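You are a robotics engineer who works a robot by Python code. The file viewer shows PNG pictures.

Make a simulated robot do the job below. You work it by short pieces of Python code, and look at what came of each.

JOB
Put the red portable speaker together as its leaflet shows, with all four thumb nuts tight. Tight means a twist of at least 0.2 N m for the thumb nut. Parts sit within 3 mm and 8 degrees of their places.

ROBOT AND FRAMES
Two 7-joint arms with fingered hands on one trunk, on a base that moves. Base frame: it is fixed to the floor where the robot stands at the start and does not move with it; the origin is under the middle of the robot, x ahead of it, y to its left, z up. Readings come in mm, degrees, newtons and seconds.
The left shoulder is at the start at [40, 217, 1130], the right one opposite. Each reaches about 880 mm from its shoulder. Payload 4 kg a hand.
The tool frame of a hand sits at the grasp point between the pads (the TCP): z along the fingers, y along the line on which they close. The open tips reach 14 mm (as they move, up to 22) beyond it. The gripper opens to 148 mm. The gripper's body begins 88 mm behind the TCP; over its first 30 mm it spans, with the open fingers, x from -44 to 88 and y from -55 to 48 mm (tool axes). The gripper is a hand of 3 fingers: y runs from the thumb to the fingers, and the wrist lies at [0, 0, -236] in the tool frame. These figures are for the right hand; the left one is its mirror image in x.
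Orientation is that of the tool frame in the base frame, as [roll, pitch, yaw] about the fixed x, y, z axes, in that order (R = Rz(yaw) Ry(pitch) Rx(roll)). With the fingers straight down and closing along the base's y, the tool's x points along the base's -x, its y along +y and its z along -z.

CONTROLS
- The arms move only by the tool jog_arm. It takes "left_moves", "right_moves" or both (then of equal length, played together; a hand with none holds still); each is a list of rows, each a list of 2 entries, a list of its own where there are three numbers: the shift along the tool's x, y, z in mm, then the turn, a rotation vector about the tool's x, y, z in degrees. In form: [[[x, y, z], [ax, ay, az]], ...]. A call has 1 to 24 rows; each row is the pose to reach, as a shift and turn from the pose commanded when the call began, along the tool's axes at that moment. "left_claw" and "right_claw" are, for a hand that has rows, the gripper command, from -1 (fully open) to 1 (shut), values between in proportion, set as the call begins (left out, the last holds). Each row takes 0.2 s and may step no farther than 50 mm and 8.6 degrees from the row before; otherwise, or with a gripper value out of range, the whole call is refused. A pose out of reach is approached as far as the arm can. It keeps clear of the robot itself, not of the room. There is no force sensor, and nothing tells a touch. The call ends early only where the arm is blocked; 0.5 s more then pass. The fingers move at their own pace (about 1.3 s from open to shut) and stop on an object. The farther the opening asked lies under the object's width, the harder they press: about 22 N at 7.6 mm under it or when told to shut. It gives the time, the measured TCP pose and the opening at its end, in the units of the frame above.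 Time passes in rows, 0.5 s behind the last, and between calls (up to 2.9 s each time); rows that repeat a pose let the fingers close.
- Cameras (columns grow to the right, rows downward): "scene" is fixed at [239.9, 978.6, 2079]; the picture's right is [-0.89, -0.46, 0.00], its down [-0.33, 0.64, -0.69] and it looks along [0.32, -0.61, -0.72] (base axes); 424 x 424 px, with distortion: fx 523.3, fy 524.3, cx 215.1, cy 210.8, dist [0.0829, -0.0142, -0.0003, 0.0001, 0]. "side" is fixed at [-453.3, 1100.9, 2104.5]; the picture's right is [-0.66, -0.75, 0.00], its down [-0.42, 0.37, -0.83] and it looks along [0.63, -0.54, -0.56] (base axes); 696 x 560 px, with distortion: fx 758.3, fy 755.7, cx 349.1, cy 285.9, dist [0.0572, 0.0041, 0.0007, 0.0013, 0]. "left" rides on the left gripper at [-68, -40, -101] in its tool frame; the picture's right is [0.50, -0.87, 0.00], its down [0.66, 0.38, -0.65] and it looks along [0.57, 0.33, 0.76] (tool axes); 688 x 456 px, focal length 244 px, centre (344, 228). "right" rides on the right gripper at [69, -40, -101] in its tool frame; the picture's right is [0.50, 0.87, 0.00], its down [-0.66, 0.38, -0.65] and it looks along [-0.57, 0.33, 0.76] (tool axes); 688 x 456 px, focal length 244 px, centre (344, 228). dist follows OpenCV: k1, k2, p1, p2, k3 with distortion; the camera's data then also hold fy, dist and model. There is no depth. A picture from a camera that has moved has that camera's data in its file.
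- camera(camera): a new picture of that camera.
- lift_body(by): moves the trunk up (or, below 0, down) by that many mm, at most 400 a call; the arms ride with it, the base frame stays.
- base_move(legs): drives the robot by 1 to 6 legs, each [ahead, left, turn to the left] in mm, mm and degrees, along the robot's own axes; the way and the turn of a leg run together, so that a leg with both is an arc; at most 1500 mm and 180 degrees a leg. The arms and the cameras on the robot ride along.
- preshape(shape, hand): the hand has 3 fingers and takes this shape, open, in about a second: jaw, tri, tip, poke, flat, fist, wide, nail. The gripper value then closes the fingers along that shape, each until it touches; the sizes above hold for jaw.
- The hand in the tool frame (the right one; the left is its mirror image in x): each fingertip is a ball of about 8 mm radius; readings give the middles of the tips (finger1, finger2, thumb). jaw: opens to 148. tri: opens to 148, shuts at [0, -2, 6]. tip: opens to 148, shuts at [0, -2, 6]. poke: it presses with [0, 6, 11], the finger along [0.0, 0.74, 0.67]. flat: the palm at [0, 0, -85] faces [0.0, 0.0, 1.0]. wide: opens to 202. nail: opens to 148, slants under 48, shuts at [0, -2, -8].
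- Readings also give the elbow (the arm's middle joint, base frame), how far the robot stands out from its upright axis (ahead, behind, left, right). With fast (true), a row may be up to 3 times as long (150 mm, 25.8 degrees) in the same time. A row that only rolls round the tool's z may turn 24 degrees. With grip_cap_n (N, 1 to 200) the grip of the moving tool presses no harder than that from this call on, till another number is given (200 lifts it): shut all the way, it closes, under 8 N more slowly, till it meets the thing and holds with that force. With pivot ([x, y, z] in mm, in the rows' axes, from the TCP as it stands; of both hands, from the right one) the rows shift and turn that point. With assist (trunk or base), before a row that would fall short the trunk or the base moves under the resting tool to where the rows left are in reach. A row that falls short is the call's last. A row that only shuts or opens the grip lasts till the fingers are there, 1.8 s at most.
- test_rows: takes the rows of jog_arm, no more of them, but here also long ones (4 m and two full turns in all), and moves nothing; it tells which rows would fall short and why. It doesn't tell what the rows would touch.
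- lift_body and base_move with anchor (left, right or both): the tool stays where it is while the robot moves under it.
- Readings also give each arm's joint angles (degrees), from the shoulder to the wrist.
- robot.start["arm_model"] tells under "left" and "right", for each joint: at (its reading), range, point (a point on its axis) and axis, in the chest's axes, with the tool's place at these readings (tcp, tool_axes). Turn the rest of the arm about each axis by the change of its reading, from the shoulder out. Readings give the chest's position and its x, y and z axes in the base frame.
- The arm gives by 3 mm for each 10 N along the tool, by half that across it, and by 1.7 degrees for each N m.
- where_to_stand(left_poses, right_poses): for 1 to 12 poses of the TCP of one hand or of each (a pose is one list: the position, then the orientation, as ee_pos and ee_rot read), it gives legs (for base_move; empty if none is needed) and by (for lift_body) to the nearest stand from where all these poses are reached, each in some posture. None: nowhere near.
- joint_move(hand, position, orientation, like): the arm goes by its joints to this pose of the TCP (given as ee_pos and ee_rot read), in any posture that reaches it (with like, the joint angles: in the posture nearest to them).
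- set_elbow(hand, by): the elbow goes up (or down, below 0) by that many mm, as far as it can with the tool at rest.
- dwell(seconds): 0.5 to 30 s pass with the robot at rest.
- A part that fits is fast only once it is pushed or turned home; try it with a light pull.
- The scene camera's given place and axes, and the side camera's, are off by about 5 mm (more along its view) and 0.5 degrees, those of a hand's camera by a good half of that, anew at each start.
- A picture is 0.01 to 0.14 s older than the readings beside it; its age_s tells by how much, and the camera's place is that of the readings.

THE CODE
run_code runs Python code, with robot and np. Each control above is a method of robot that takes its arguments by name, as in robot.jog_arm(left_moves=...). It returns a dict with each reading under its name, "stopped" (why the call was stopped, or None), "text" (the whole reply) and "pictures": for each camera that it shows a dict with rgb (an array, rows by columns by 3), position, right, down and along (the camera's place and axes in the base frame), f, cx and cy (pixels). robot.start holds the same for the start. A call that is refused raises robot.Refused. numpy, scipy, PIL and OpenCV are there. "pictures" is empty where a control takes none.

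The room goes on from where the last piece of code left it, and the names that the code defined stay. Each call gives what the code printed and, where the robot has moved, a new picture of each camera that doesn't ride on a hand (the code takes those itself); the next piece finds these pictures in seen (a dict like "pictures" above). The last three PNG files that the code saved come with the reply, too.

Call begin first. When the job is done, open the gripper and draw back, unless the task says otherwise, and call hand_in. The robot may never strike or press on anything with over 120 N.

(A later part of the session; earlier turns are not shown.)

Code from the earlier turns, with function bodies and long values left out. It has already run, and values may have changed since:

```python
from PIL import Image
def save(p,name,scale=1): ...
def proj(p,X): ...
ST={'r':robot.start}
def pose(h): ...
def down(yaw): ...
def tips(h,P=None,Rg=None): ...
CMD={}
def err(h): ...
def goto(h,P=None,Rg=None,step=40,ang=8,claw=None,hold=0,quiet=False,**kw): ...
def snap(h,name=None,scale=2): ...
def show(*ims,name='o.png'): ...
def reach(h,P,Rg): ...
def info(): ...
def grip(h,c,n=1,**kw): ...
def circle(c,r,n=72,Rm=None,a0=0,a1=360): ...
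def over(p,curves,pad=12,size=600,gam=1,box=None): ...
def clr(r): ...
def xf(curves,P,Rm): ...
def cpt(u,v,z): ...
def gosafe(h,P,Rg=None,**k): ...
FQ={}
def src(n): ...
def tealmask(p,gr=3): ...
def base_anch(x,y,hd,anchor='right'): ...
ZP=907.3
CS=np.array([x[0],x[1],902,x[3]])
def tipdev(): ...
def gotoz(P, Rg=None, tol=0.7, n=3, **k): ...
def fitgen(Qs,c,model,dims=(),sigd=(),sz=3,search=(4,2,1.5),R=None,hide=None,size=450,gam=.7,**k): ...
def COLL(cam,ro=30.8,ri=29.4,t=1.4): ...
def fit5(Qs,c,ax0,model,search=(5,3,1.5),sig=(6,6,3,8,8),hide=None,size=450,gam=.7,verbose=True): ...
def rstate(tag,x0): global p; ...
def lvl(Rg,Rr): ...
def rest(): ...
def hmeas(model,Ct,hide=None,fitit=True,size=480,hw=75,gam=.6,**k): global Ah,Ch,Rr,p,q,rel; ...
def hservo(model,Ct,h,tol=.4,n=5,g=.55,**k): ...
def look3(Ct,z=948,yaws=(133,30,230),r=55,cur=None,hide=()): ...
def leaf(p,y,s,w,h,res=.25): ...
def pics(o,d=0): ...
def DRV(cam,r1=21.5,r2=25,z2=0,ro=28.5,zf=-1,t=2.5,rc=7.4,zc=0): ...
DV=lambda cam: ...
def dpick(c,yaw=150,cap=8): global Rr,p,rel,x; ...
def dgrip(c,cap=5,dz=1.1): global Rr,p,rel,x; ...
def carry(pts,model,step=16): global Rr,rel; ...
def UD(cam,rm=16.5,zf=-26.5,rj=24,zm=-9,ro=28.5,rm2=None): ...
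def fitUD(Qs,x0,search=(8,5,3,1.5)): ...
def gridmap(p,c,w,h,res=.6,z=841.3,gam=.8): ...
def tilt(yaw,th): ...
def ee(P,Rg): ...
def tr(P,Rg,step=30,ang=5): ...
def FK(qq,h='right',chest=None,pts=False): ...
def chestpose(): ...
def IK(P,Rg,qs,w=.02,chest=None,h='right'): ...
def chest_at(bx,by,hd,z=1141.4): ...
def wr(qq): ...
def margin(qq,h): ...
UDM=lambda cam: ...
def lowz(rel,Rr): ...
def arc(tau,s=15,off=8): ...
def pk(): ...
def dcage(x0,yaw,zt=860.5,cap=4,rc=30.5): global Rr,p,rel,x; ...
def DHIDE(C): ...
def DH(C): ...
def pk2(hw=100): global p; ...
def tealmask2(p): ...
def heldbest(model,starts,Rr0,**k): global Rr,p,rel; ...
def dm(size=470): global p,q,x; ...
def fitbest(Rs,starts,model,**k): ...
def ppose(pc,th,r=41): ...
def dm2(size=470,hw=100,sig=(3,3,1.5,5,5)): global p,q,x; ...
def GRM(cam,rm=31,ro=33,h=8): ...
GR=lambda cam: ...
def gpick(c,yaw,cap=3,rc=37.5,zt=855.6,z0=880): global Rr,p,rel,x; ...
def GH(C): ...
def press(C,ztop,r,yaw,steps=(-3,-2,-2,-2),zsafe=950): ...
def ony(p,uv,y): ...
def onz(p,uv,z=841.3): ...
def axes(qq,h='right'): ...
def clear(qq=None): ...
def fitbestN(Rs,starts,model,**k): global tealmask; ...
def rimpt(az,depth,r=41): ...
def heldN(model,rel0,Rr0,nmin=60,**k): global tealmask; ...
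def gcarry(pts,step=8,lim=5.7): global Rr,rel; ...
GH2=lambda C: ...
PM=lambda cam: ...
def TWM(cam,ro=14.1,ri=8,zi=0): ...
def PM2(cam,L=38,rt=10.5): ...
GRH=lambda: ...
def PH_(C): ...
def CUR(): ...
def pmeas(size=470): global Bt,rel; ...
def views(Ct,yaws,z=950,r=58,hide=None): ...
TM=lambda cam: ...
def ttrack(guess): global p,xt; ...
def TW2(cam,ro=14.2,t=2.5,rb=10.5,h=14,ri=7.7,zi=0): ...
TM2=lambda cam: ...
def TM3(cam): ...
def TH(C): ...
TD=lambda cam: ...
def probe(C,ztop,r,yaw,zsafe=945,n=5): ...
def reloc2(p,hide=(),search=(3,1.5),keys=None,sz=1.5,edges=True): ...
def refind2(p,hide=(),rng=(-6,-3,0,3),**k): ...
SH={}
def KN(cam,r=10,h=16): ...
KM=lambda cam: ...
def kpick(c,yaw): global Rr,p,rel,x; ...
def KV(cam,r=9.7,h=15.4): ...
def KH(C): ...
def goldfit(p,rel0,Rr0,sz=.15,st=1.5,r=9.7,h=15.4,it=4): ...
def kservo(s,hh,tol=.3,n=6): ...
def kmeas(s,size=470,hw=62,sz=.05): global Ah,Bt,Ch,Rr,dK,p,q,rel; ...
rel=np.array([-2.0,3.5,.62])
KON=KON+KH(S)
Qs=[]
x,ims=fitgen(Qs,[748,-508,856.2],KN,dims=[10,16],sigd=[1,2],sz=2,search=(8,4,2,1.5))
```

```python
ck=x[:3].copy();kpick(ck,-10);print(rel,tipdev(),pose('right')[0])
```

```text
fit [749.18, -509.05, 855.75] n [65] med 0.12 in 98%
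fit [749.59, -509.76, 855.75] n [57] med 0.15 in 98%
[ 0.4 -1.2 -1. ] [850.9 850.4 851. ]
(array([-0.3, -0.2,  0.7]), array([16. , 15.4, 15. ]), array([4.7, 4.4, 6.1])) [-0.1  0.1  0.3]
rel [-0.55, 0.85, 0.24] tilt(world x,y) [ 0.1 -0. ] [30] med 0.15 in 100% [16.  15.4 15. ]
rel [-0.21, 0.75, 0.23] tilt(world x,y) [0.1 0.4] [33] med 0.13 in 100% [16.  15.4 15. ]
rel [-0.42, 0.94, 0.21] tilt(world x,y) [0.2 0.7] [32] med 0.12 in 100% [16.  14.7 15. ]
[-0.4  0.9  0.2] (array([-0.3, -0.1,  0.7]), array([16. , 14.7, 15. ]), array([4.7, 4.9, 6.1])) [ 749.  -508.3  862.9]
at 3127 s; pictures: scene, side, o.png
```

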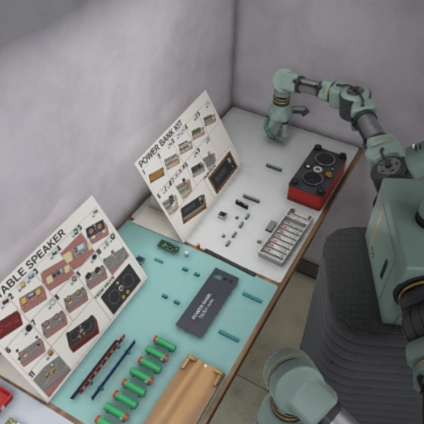

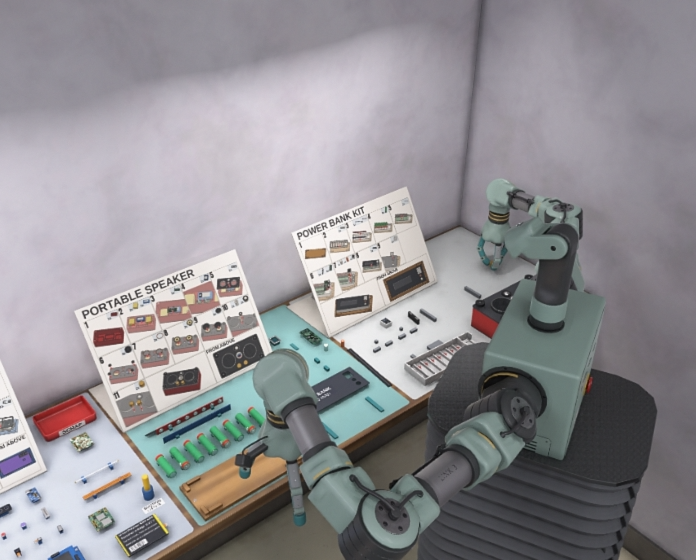

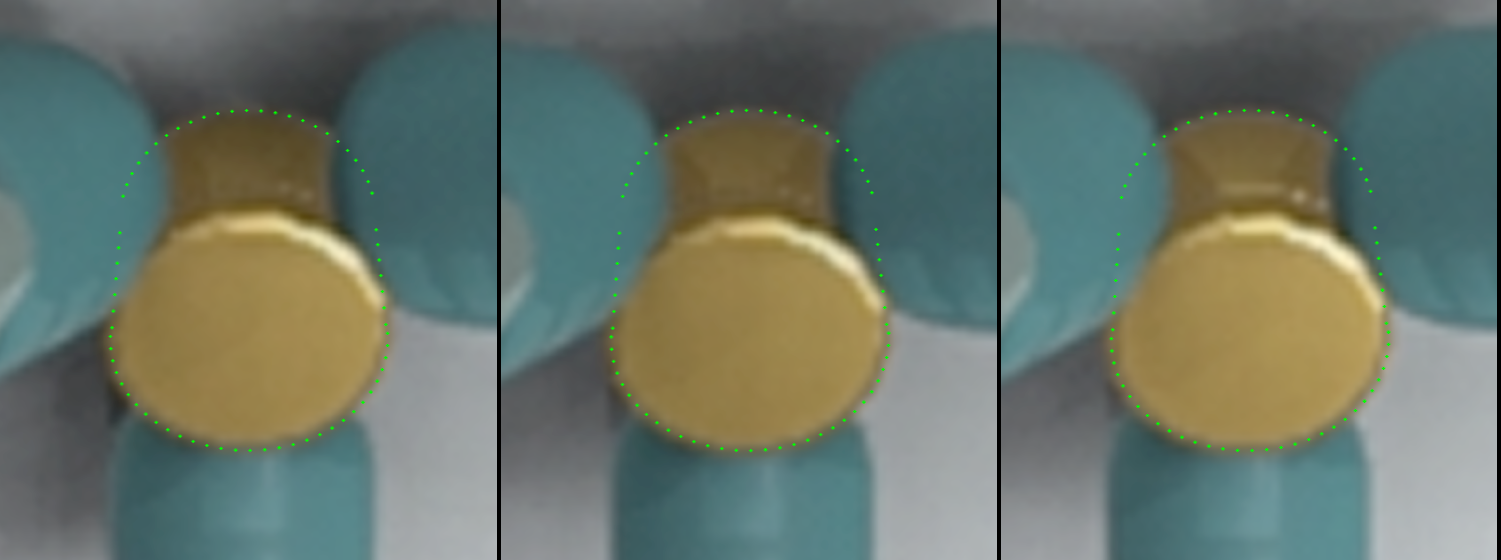

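```python
Rr=pose('right')[1].T
gosafe('right',[745,-500,900],down(-10),step=12)
gosafe('right',[720,-470,960],down(-10),step=20)
gosafe('right',[640,-390,960],down(-10),step=20);print(ST['r']['right_elbow'],tipdev())
base_anch(140,170,15);info();print(tipdev())
```

```text
[372.6, -473.4, 1201.3] (array([-0.3, -0.6,  0.7]), array([16., 16., 15.]), array([4.7, 4.3, 6.1]))
base [136.6 173.9  15.2] None [ 641.4 -391.2  958.5] [360.1, -373.6, 1154.2]
left [360.0, 676.4, 1084.0] [179.0, 0.1, -65.0] q [132.7, 77.3, -106.7, 112.8, -126.4, 142.3, -8.2] el [111.8, 750.0, 1219.0] open 147.6
right [641.4, -391.2, 958.5] [-179.9, 0.3, 170.0] q [63.0, 89.2, -53.9, 76.7, 129.5, -122.0, -35.6] el [363.2, -372.9, 1152.6] open 17.5
[136.6, 173.9, 15.2] [438.0, 276.0, 635.0, 732.0] [140.2, 170.4, 1152.1]
(array([0.4, 0.4, 0.7]), array([14.5, 15.6, 15. ]), array([6.2, 5.1, 6.1]))
at 3138 s; pictures: scene, side
```

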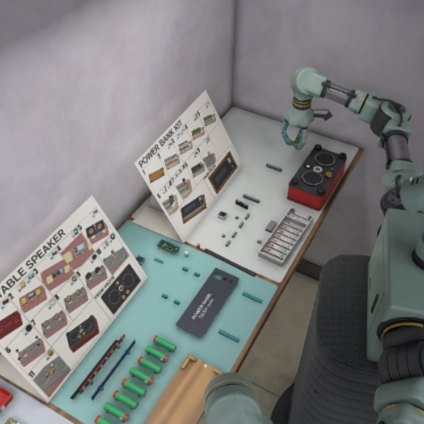

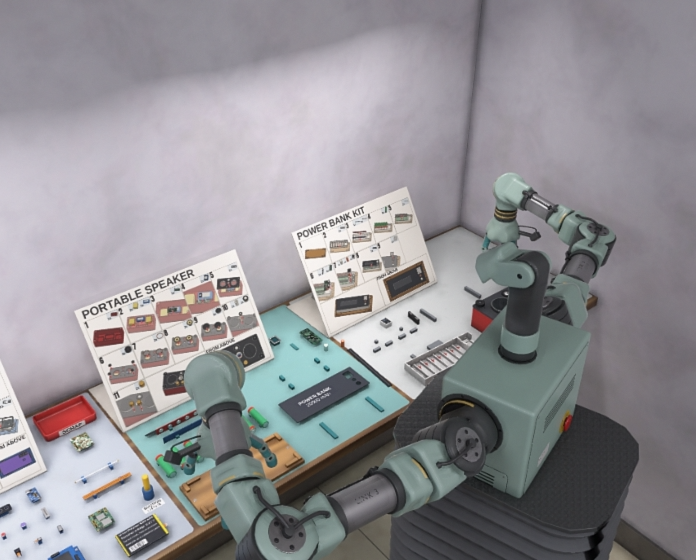

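```python
S=cpt(SH[-1][0],SH[-1][1],ZP+10.8)
gosafe('right',[S[0],S[1],958],down(-10),step=20);info()
p=snap('right');rel,_,n,med,b=goldfit(p,rel,Rr,sz=.1,st=.01);print(rel,n,med,b)
tealmask(p);P,Rt=p['T'];c=refind2(p,KH(P+Rt@rel)+KON,edges=False,sz=.7);print(c,CS)
show(over(p,[circle(cpt(SH[k][0],SH[k][1],ZP+10.1),3,16) for k in (1,-1)],box=(344,228,200),size=800,gam=.6))
```

```text
left [359.7, 676.4, 1083.7] [179.0, 0.1, -64.9] q [132.6, 77.2, -106.6, 112.7, -126.3, 142.1, -8.1] el [110.1, 748.9, 1217.9] open 147.6
right [495.7, -365.6, 958.2] [179.8, -0.1, 170.0] q [61.3, 115.3, -67.5, 108.7, 130.7, -99.3, -39.2] el [219.8, -387.4, 1226.3] open 17.5
[136.6, 173.9, 15.2] [438.0, 276.0, 636.0, 671.0] [139.3, 170.1, 1152.8]
[-0.8  1.1  0.2] 60 0.2187741671347904 -0.03145870374382974
fit [535.83, -350.96, 907.2, -1.61] n [86] med 0.07 in 100%
[ 535.8 -351.   907.2   -1.6] [ 536.4 -350.8  902.    -1.7]
at 3141 s; pictures: scene, side, o.png
```

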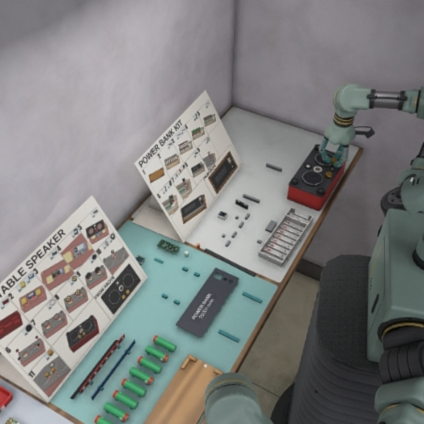

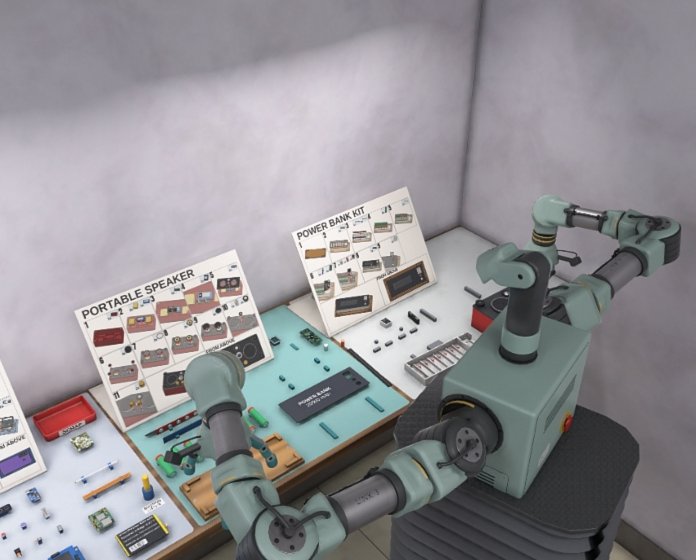

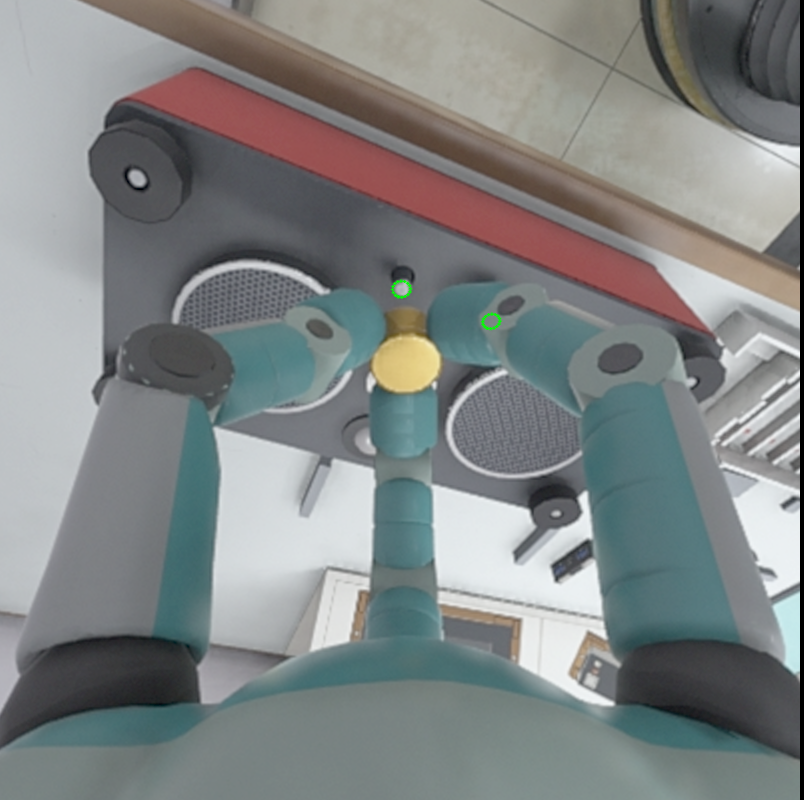

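```python
im0=kmeas(-1)
goto('right',CMD['right'][0]+[0,0,-14],step=4)
im1=kservo(-1,5,tol=.5,n=3)
im2=kservo(-1,1.5)
show(im0,im1,im2)
```

```text
bottom-shafttop [2.12, 1.92, 24.61] rel [-0.8, 1.06, 0.22] n 60 med 0.24 b -0.05 | case [-0.5 -0.2 -0.1  0.1] [85] med 0.07 in 100% err [0.5 1.7 0.2] [16.1 14.3 15. ]
bottom-shafttop [1.19, 0.32, 10.76] rel [-0.86, 0.98, 0.22] n 60 med 0.20 b -0.11 | case [ 0.1  0.8  0.2 -0.1] [95] med 0.12 in 98% err [-0.2 -0.3  1.3] [16.1 14.3 15. ]
bottom-shafttop [0.44, 0.66, 5.96] rel [-0.75, 0.93, 0.22] n 60 med 0.18 b -0.23 | case [-0.1  0.1 -0.2 -0.1] [99] med 0.13 in 98% err [-1.2 -0.3  0.6] [16.1 14.3 15. ]
bottom-shafttop [0.52, 0.71, 5.81] rel [-0.72, 0.9, 0.22] n 60 med 0.14 b -0.26 | case [-0.3 -0.1 -0.4 -0.1] [99] med 0.13 in 96% err [-0.8  0.1  1. ] [16.1 14.3 15. ]
bottom-shafttop [0.55, 0.75, 5.8] rel [-0.74, 0.93, 0.22] n 60 med 0.16 b -0.24 | case [-0.3 -0.1 -0.4 -0. ] [98] med 0.13 in 97% err [-0.8  0.1  1. ] [16.1 14.3 15. ]
bottom-shafttop [-0.07, -0.19, 2.0] rel [-1.03, 0.83, 0.22] n 60 med 0.16 b -0.25 | case [ 0.1  0.3 -0.4 -0.1] [98] med 0.15 in 95% err [0.5 1.5 1.4] [15.2 15.2 15. ]
at 3144 s; pictures: scene, side, o.png
```

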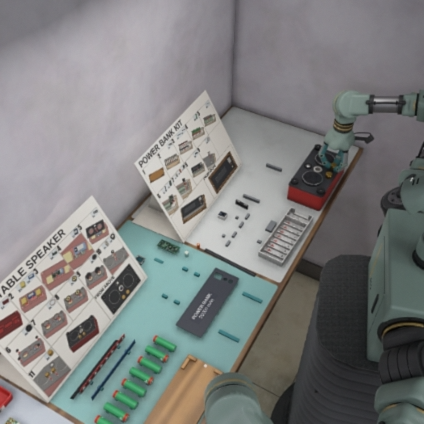

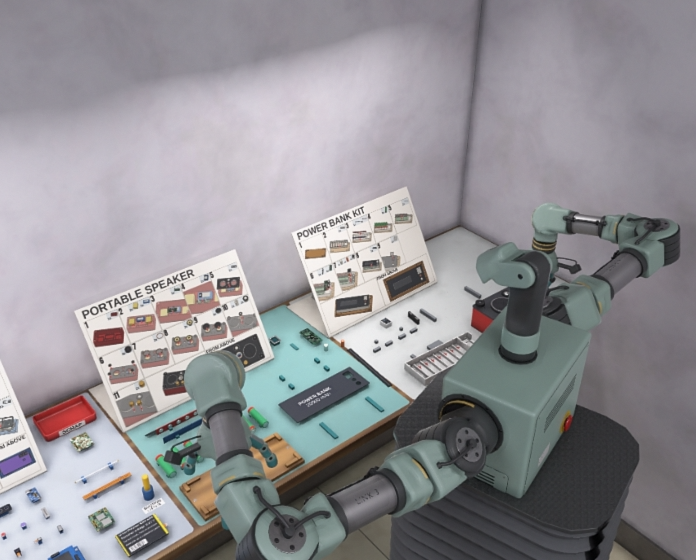

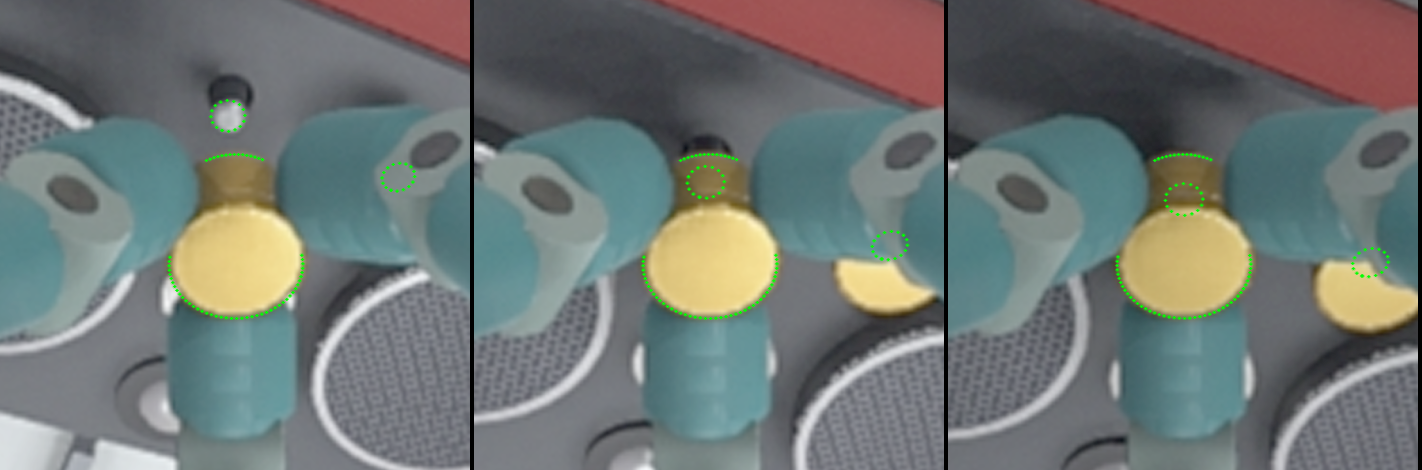

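```python
ims=[]
for i in range(3):
    goto('right',CMD['right'][0]+[.15,0,-2],step=1.5,quiet=True)
    ims.append(kmeas(-1))
    if err('right')[0][2]>3.5: break
show(*ims)
```

```text
bottom-shafttop [0.99, -0.5, -0.46] rel [-1.12, 0.79, 0.22] n 60 med 0.17 b -0.26 | case [-0.2  0.5 -0.4 -0.2] [96] med 0.14 in 97% err [-0.1  0.7  0.3] [15.2 15.2 15. ]
bottom-shafttop [1.16, -0.62, -2.57] rel [-1.29, 1.02, 0.22] n 60 med 0.17 b -0.33 | case [-0.3  0.5 -0.1 -0.1] [98] med 0.15 in 98% err [-0.2 -0.5 -0. ] [15.1 15.2 15. ]
bottom-shafttop [0.7, -0.47, -4.86] rel [-0.89, 0.71, 0.22] n 60 med 0.15 b -0.35 | case [-0.4  0.4 -0.1 -0.2] [94] med 0.13 in 96% err [-0.3  0.3  0.6] [15.7 15.8 15. ]
at 3146 s; pictures: scene, side, o.png
```

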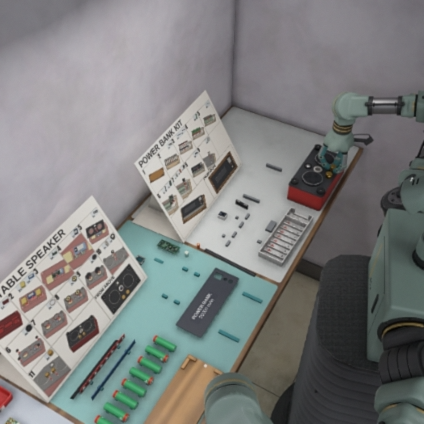

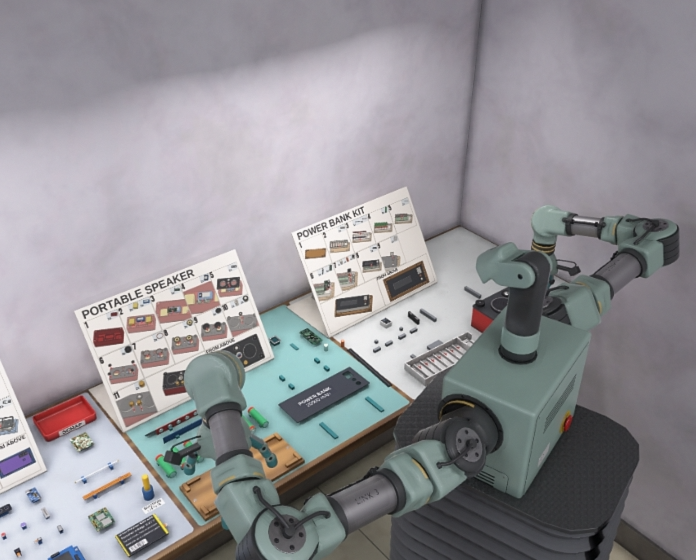

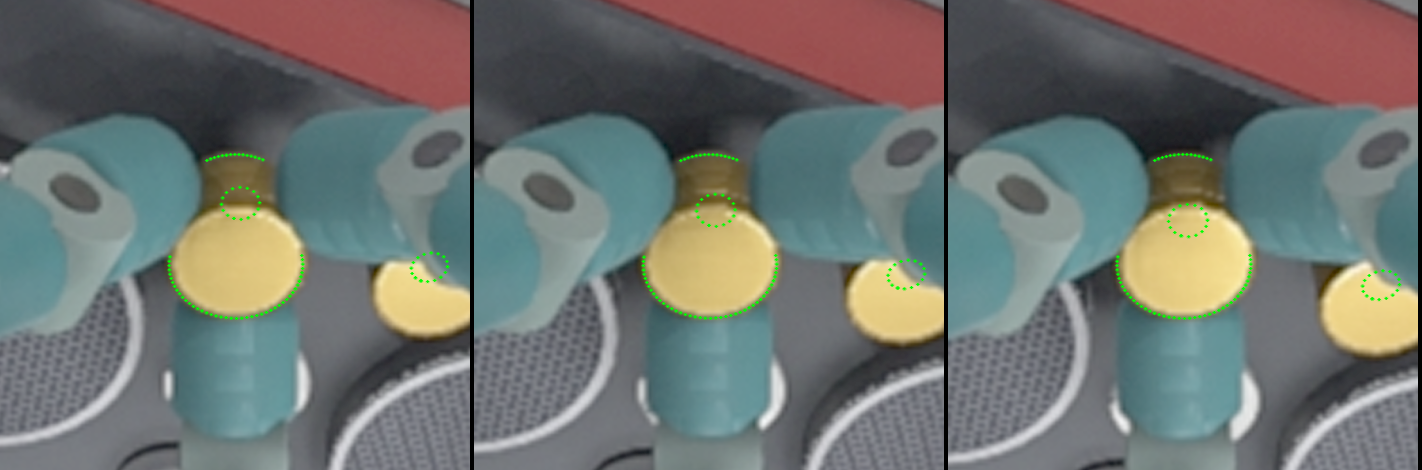

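```python
ims=[]
for i in range(3):
    goto('right',CMD['right'][0]+[0,0,-1.7],step=1.5,quiet=True)
    ims.append(kmeas(-1));print(pose('right')[0])
    if err('right')[0][2]>3.5: break
grip('right',clr(22),4); print(pose('right')[0],tipdev())
goto('right',CMD['right'][0]+[0,0,30],step=5)
p=snap('right');tealmask(p)
S=cpt(SH[-1][0],SH[-1][1],ZP+16.5)
q=reloc2(p,KH(S)+KON,edges=False,sz=.7);print(q['case'],FQ['txt'])
show(ims[-1],over(q,xf(KV(q['position']-S),S,np.eye(3)),box=(*proj(q,S-[0,0,8]),62),size=470,gam=.6))
```

```text
bottom-shafttop [1.41, -0.24, -7.06] rel [-0.85, 0.63, 0.23] n 60 med 0.18 b -0.35 | case [-0.9  0.2  0.2 -0.2] [91] med 0.11 in 96% err [ 0.4  0.5 -0.3] [15.7 15.8 15. ]
[ 494.9 -367.7  926.9]
bottom-shafttop [0.89, -0.28, -8.03] rel [-0.92, 0.6, 0.23] n 60 med 0.22 b -0.34 | case [-0.7  0.5  0.3 -0.1] [92] med 0.14 in 98% err [-0.4  1.3  1.6] [15.7 15.8 15. ]
[ 494.1 -366.9  927.1]
bottom-shafttop [0.49, -0.08, -8.04] rel [-0.9, 0.61, 0.23] n 60 med 0.21 b -0.36 | case [-0.6  1.5  0.6 -0.2] [90] med 0.12 in 100% err [-0.5  1.7  3.1] [15.7 15.8 15. ]
[ 494.  -366.5  926.9]
[ 493.7 -366.6  926.9] (array([ 0.2,  0.1, -0.3]), array([21.2, 21.6, 21.5]), array([5.8, 6. , 4.7]))
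[ 536.2 -350.7  907.4   -1.8] fit [536.18, -350.74, 907.38, -1.79] n [120] med 0.11 in 100%
at 3152 s; pictures: scene, side, o.png
```

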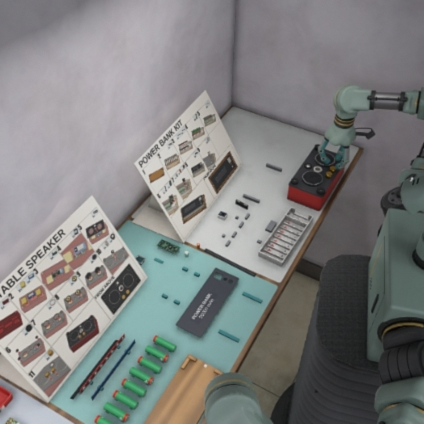

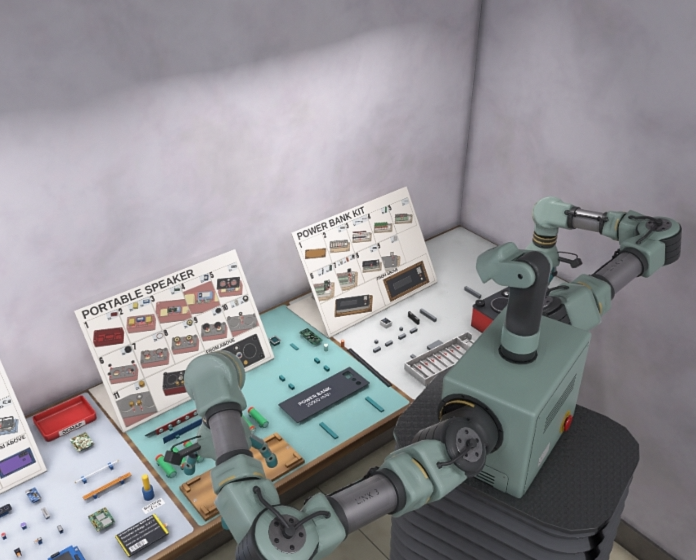

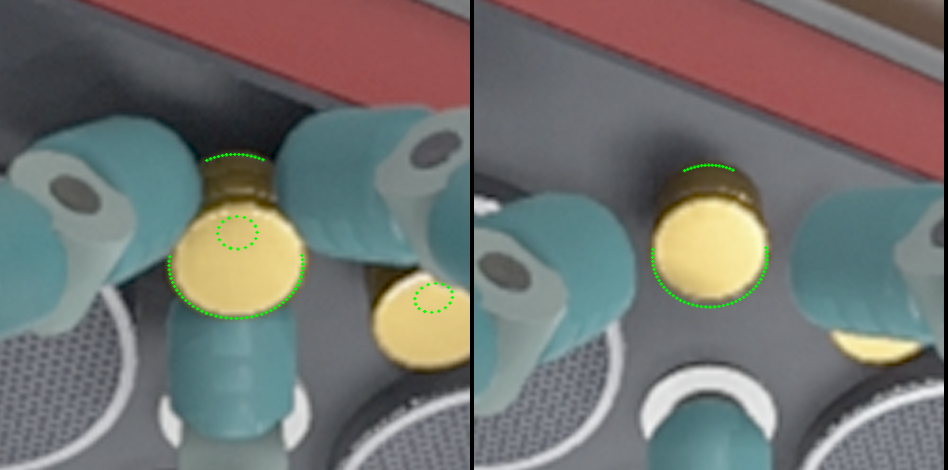

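```python
grip('right',clr(7),4,grip_cap_n=8);grip('right',clr(7),1,grip_cap_n=30);print(tipdev())
gotoz([S[0]-.4,S[1],946],step=5)
gotoz([S[0]-.4,S[1],942],step=3,tol=.6);out=[]
for i in range(12):
    goto('right',CMD['right'][0]+[0,0,-1.5],quiet=True);print(pose('right')[0],err('right')[0],tipdev()[1],tips('right')[:,2])
    if err('right')[0][2]>9: break
goto('right',CMD['right'][0]+[0,0,36],step=4)
grip('right',clr(30),4,grip_cap_n=8)
p=snap('right');tealmask(p)
S=cpt(SH[-1][0],SH[-1][1],ZP+15.4)
q=reloc2(p,KH(S)+KON,edges=False,sz=.7);print(q['case'],FQ['txt'])
M=xf(KV(q['position']-S),S,np.eye(3))
show(over(q,M,box=(*proj(q,S-[0,0,8]),40),size=600,gam=.6),over(q,M,box=(*proj(q,S-[0,0,8]),160),size=600,gam=.6))
```

```text
(array([1.4, 0.1, 0.8]), array([7.1, 6.5, 5.3]), array([7.1, 6.3, 6.7]))
[ 495.8 -366.5  940.1] [ 0.1  0.  -0. ] [7.1 6.5 5.3] [933.  933.8 933.4]
[ 495.4 -367.   938.7] [-0.3 -0.5  0.1] [7.1 6.5 5.3] [931.6 932.4 932. ]
[ 495.5 -365.9  937.5] [-0.2  0.6  0.4] [7.1 6.5 5.3] [930.4 931.2 930.8]
[ 494.3 -366.1  938.8] [-1.4  0.4  3.2] [7.1 6.4 5.3] [931.7 933.8 932.1]
[ 494.6 -366.1  938.5] [-1.1  0.4  4.4] [6.6 6.4 5.3] [932.7 933.5 931.8]
[ 494.7 -366.   938.4] [-1.   0.5  5.8] [6.6 6.4 5.3] [932.6 933.4 931.7]
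[ 496.1 -365.6  936.8] [0.4 0.9 5.7] [5.7 6.4 5.3] [930.4 931.8 930.1]
[ 496.2 -365.5  936.7] [0.5 1.  7.1] [5.7 6.4 5.3] [930.3 931.7 930. ]
[ 495.9 -365.9  937.9] [0.2 0.6 9.8] [5.7 6.4 5.3] [931.5 932.9 931.2]
[ 536.4 -350.8  907.    -1.8] fit [536.4, -350.79, 906.98, -1.79] n [156] med 0.12 in 100%
at 3169 s; pictures: scene, side, o.png
```

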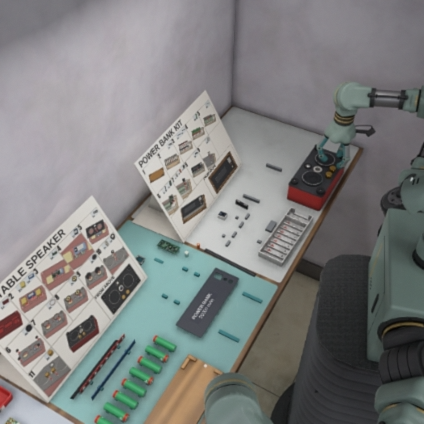

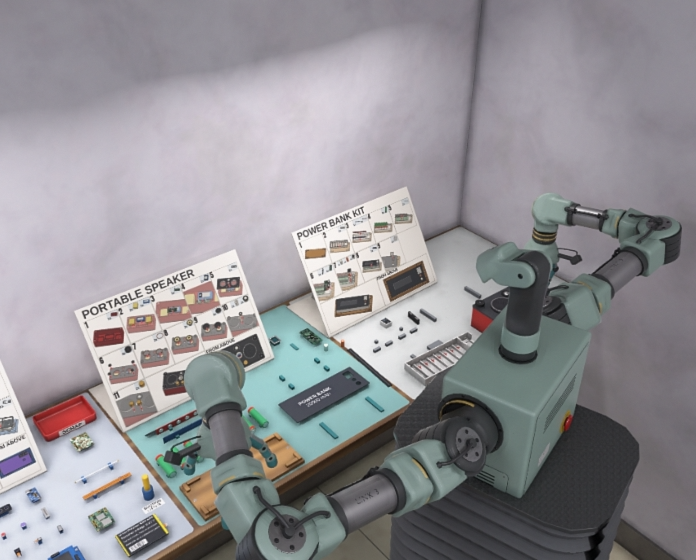

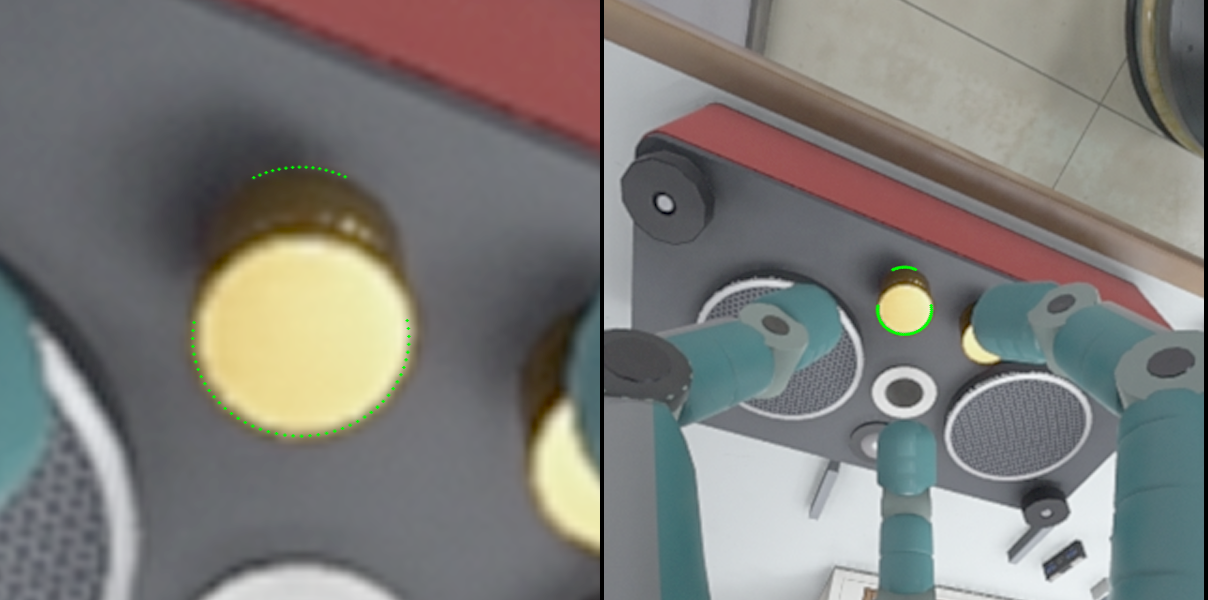

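```python
KON=KON+KH(S)
Qs=[]
for u,v,z,y_ in ((-40,0,965,-30),(-40,0,965,30),(-45,0,965,-90),(-35,5,965,-150)):
    gosafe('right',cpt(u,v,z),down(y_),claw=clr(60));grip('right',clr(60),2);p=snap('right');tealmask(p);q=reloc2(p,KON,edges=False,sz=.7);print(q['case'],FQ['txt'],ST['r']['right_elbow']);Qs.append(q)
R_=[]
for s in (1,-1):
    S=cpt(SH[s][0],SH[s][1],ZP+16.)
    x,ims=fitgen(Qs,S,KN,dims=[9.7,15.4],sigd=[.1,.2],sz=2,search=(3,2,1.5),size=300);print(s,x[:3]-cpt(SH[s][0],SH[s][1],ZP),x[3:]);R_.append(np.hstack([i[:280,:280] for i in ims]))
Image.fromarray(np.vstack(R_)).save('o.png')
```

```text
[ 536.4 -350.   906.8   -1.8] fit [536.38, -349.96, 906.81, -1.82] n [199] med 0.13 in 100% [217.3, -384.8, 1243.2]
[ 536.3 -350.7  906.7   -1.8] fit [536.31, -350.67, 906.68, -1.82] n [183] med 0.14 in 100% [220.6, -390.9, 1206.1]
[ 536.8 -350.2  907.3   -1.8] fit [536.82, -350.18, 907.29, -1.84] n [179] med 0.10 in 99% [224.4, -367.0, 1287.8]
[ 536.6 -350.1  907.2   -1.8] fit [536.57, -350.14, 907.2, -1.76] n [176] med 0.11 in 100% [252.7, -344.3, 1334.1]
fit [495.94, -333.3, 923.08, 9.63, 15.3] n [60, 63, 66, 66] med 0.23 in 96%
1 [-0.3 -0.1 15.8] [ 9.6 15.3]
fit [494.7, -367.43, 923.18, 9.64, 15.36] n [64, 62, 64, 64] med 0.22 in 100%
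-1 [-0.5 -0.1 15.9] [ 9.6 15.4]
Traceback (most recent call last):
  File "code441", line 10, in <module>
    Image.fromarray(np.vstack(R_)).save('o.png')
                    ~~~~~~~~~^^^^
ValueError: all the input array dimensions except for the concatenation axis must match exactly, but along dimension 1, the array at index 0 has size 1042 and the array at index 1 has size 1041
at 3180 s; pictures: scene, side
```

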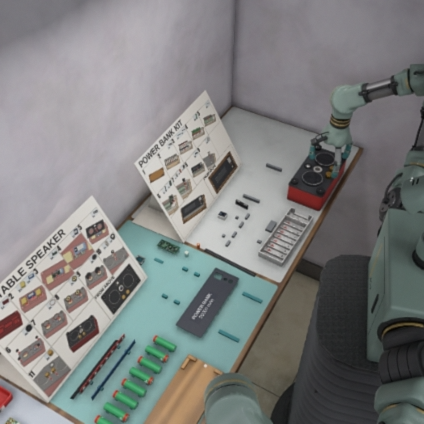

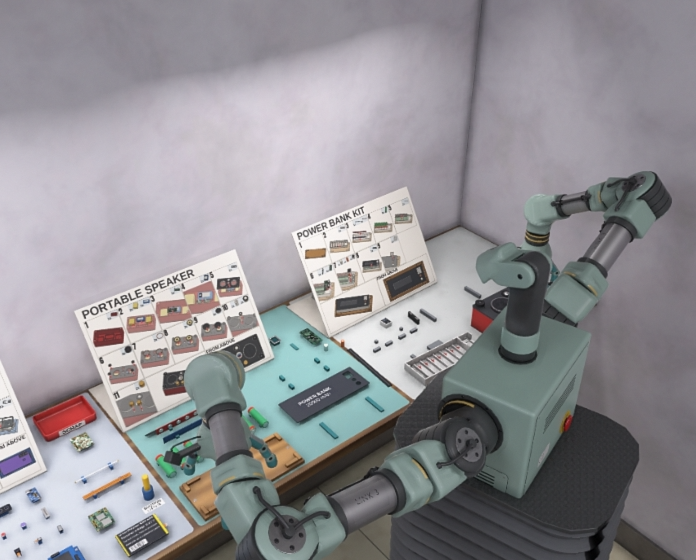

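```python
w=min(r.shape[1] for r in R_);Image.fromarray(np.vstack([r[:,:w] for r in R_])).save('o1.png')
gosafe('right',cpt(0,0,1030),down(-30),claw=-1);grip('right',-1,3)
p=snap('right');save(p,'o2.png',2);info()
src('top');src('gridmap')
```

```text
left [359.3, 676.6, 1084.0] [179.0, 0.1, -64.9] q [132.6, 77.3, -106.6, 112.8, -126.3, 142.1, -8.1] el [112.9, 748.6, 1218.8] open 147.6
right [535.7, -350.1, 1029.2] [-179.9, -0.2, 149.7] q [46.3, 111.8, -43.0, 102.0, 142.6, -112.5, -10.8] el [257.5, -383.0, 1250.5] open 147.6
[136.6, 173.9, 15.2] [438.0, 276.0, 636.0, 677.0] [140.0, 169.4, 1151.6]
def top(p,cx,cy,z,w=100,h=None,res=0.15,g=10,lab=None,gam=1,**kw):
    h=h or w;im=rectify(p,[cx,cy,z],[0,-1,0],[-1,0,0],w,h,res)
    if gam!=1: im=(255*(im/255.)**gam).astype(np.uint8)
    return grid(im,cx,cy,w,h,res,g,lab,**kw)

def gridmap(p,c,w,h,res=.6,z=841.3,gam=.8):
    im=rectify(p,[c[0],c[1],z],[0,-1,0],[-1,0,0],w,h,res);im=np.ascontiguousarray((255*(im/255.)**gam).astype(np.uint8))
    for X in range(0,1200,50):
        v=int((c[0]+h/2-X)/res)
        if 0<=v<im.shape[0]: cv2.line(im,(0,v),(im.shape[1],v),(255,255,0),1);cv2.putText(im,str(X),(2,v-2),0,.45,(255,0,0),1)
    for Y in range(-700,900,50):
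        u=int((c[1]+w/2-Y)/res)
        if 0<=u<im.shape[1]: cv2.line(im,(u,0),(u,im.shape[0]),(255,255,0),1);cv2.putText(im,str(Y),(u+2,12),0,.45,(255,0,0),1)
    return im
at 3185 s; pictures: scene, side, o1.png, o2.png
```

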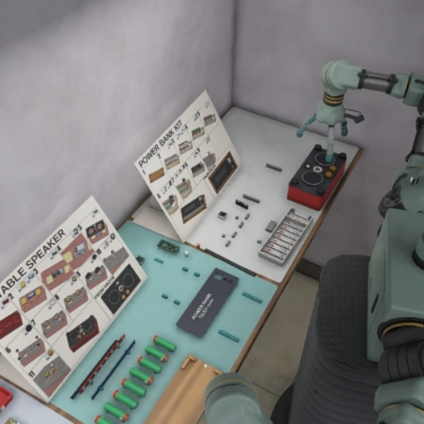

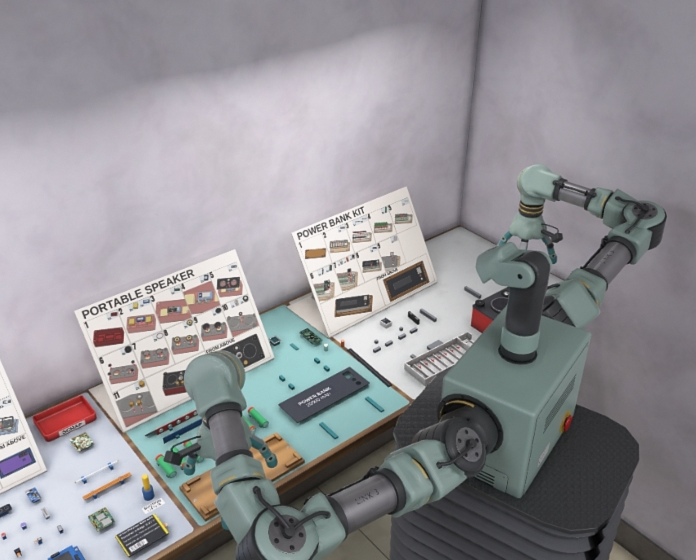

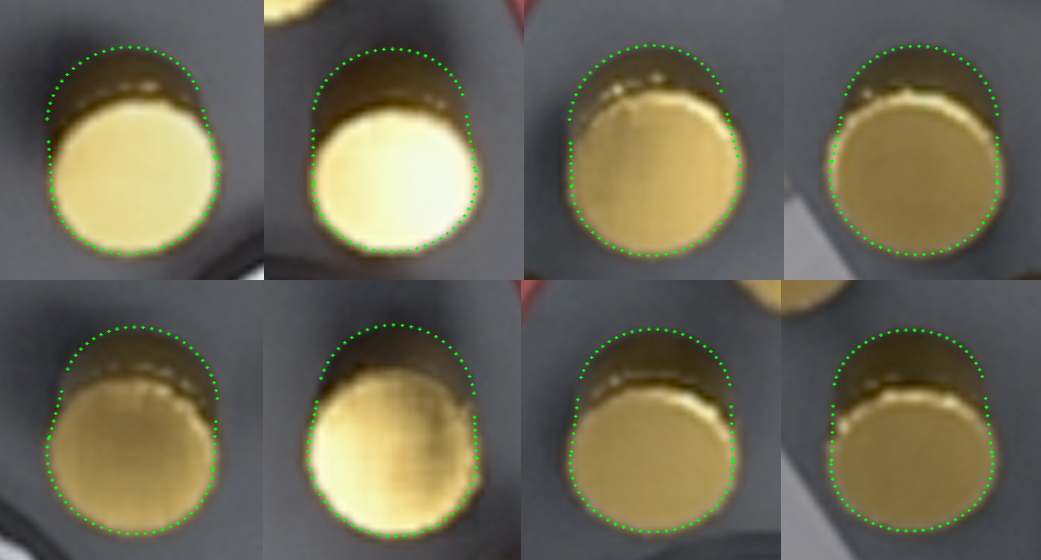

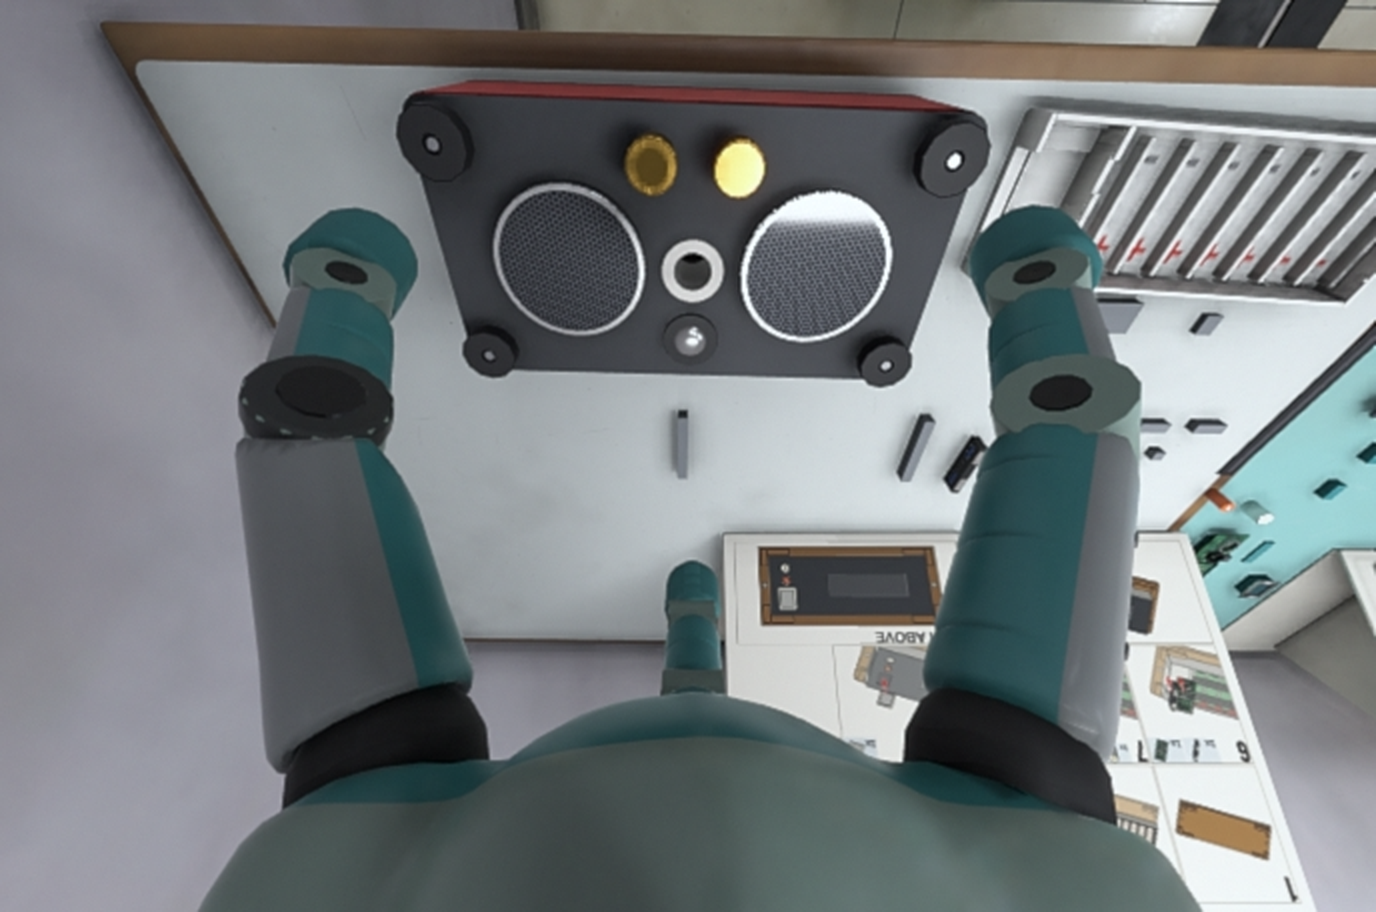

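```python
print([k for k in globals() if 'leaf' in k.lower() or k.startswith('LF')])
pl=snap('left');save(pl,'o1.png',2)
s0=robot.start['pictures']
print(s0.keys())
a=s0['scene']['rgb'];b=seen['scene']['rgb']
Image.fromarray(np.hstack([a,b])).resize((1696,848),Image.LANCZOS).save('o2.png')
```

```text
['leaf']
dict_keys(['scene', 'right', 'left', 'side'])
at 3185 s; pictures: o1.png, o2.png
```

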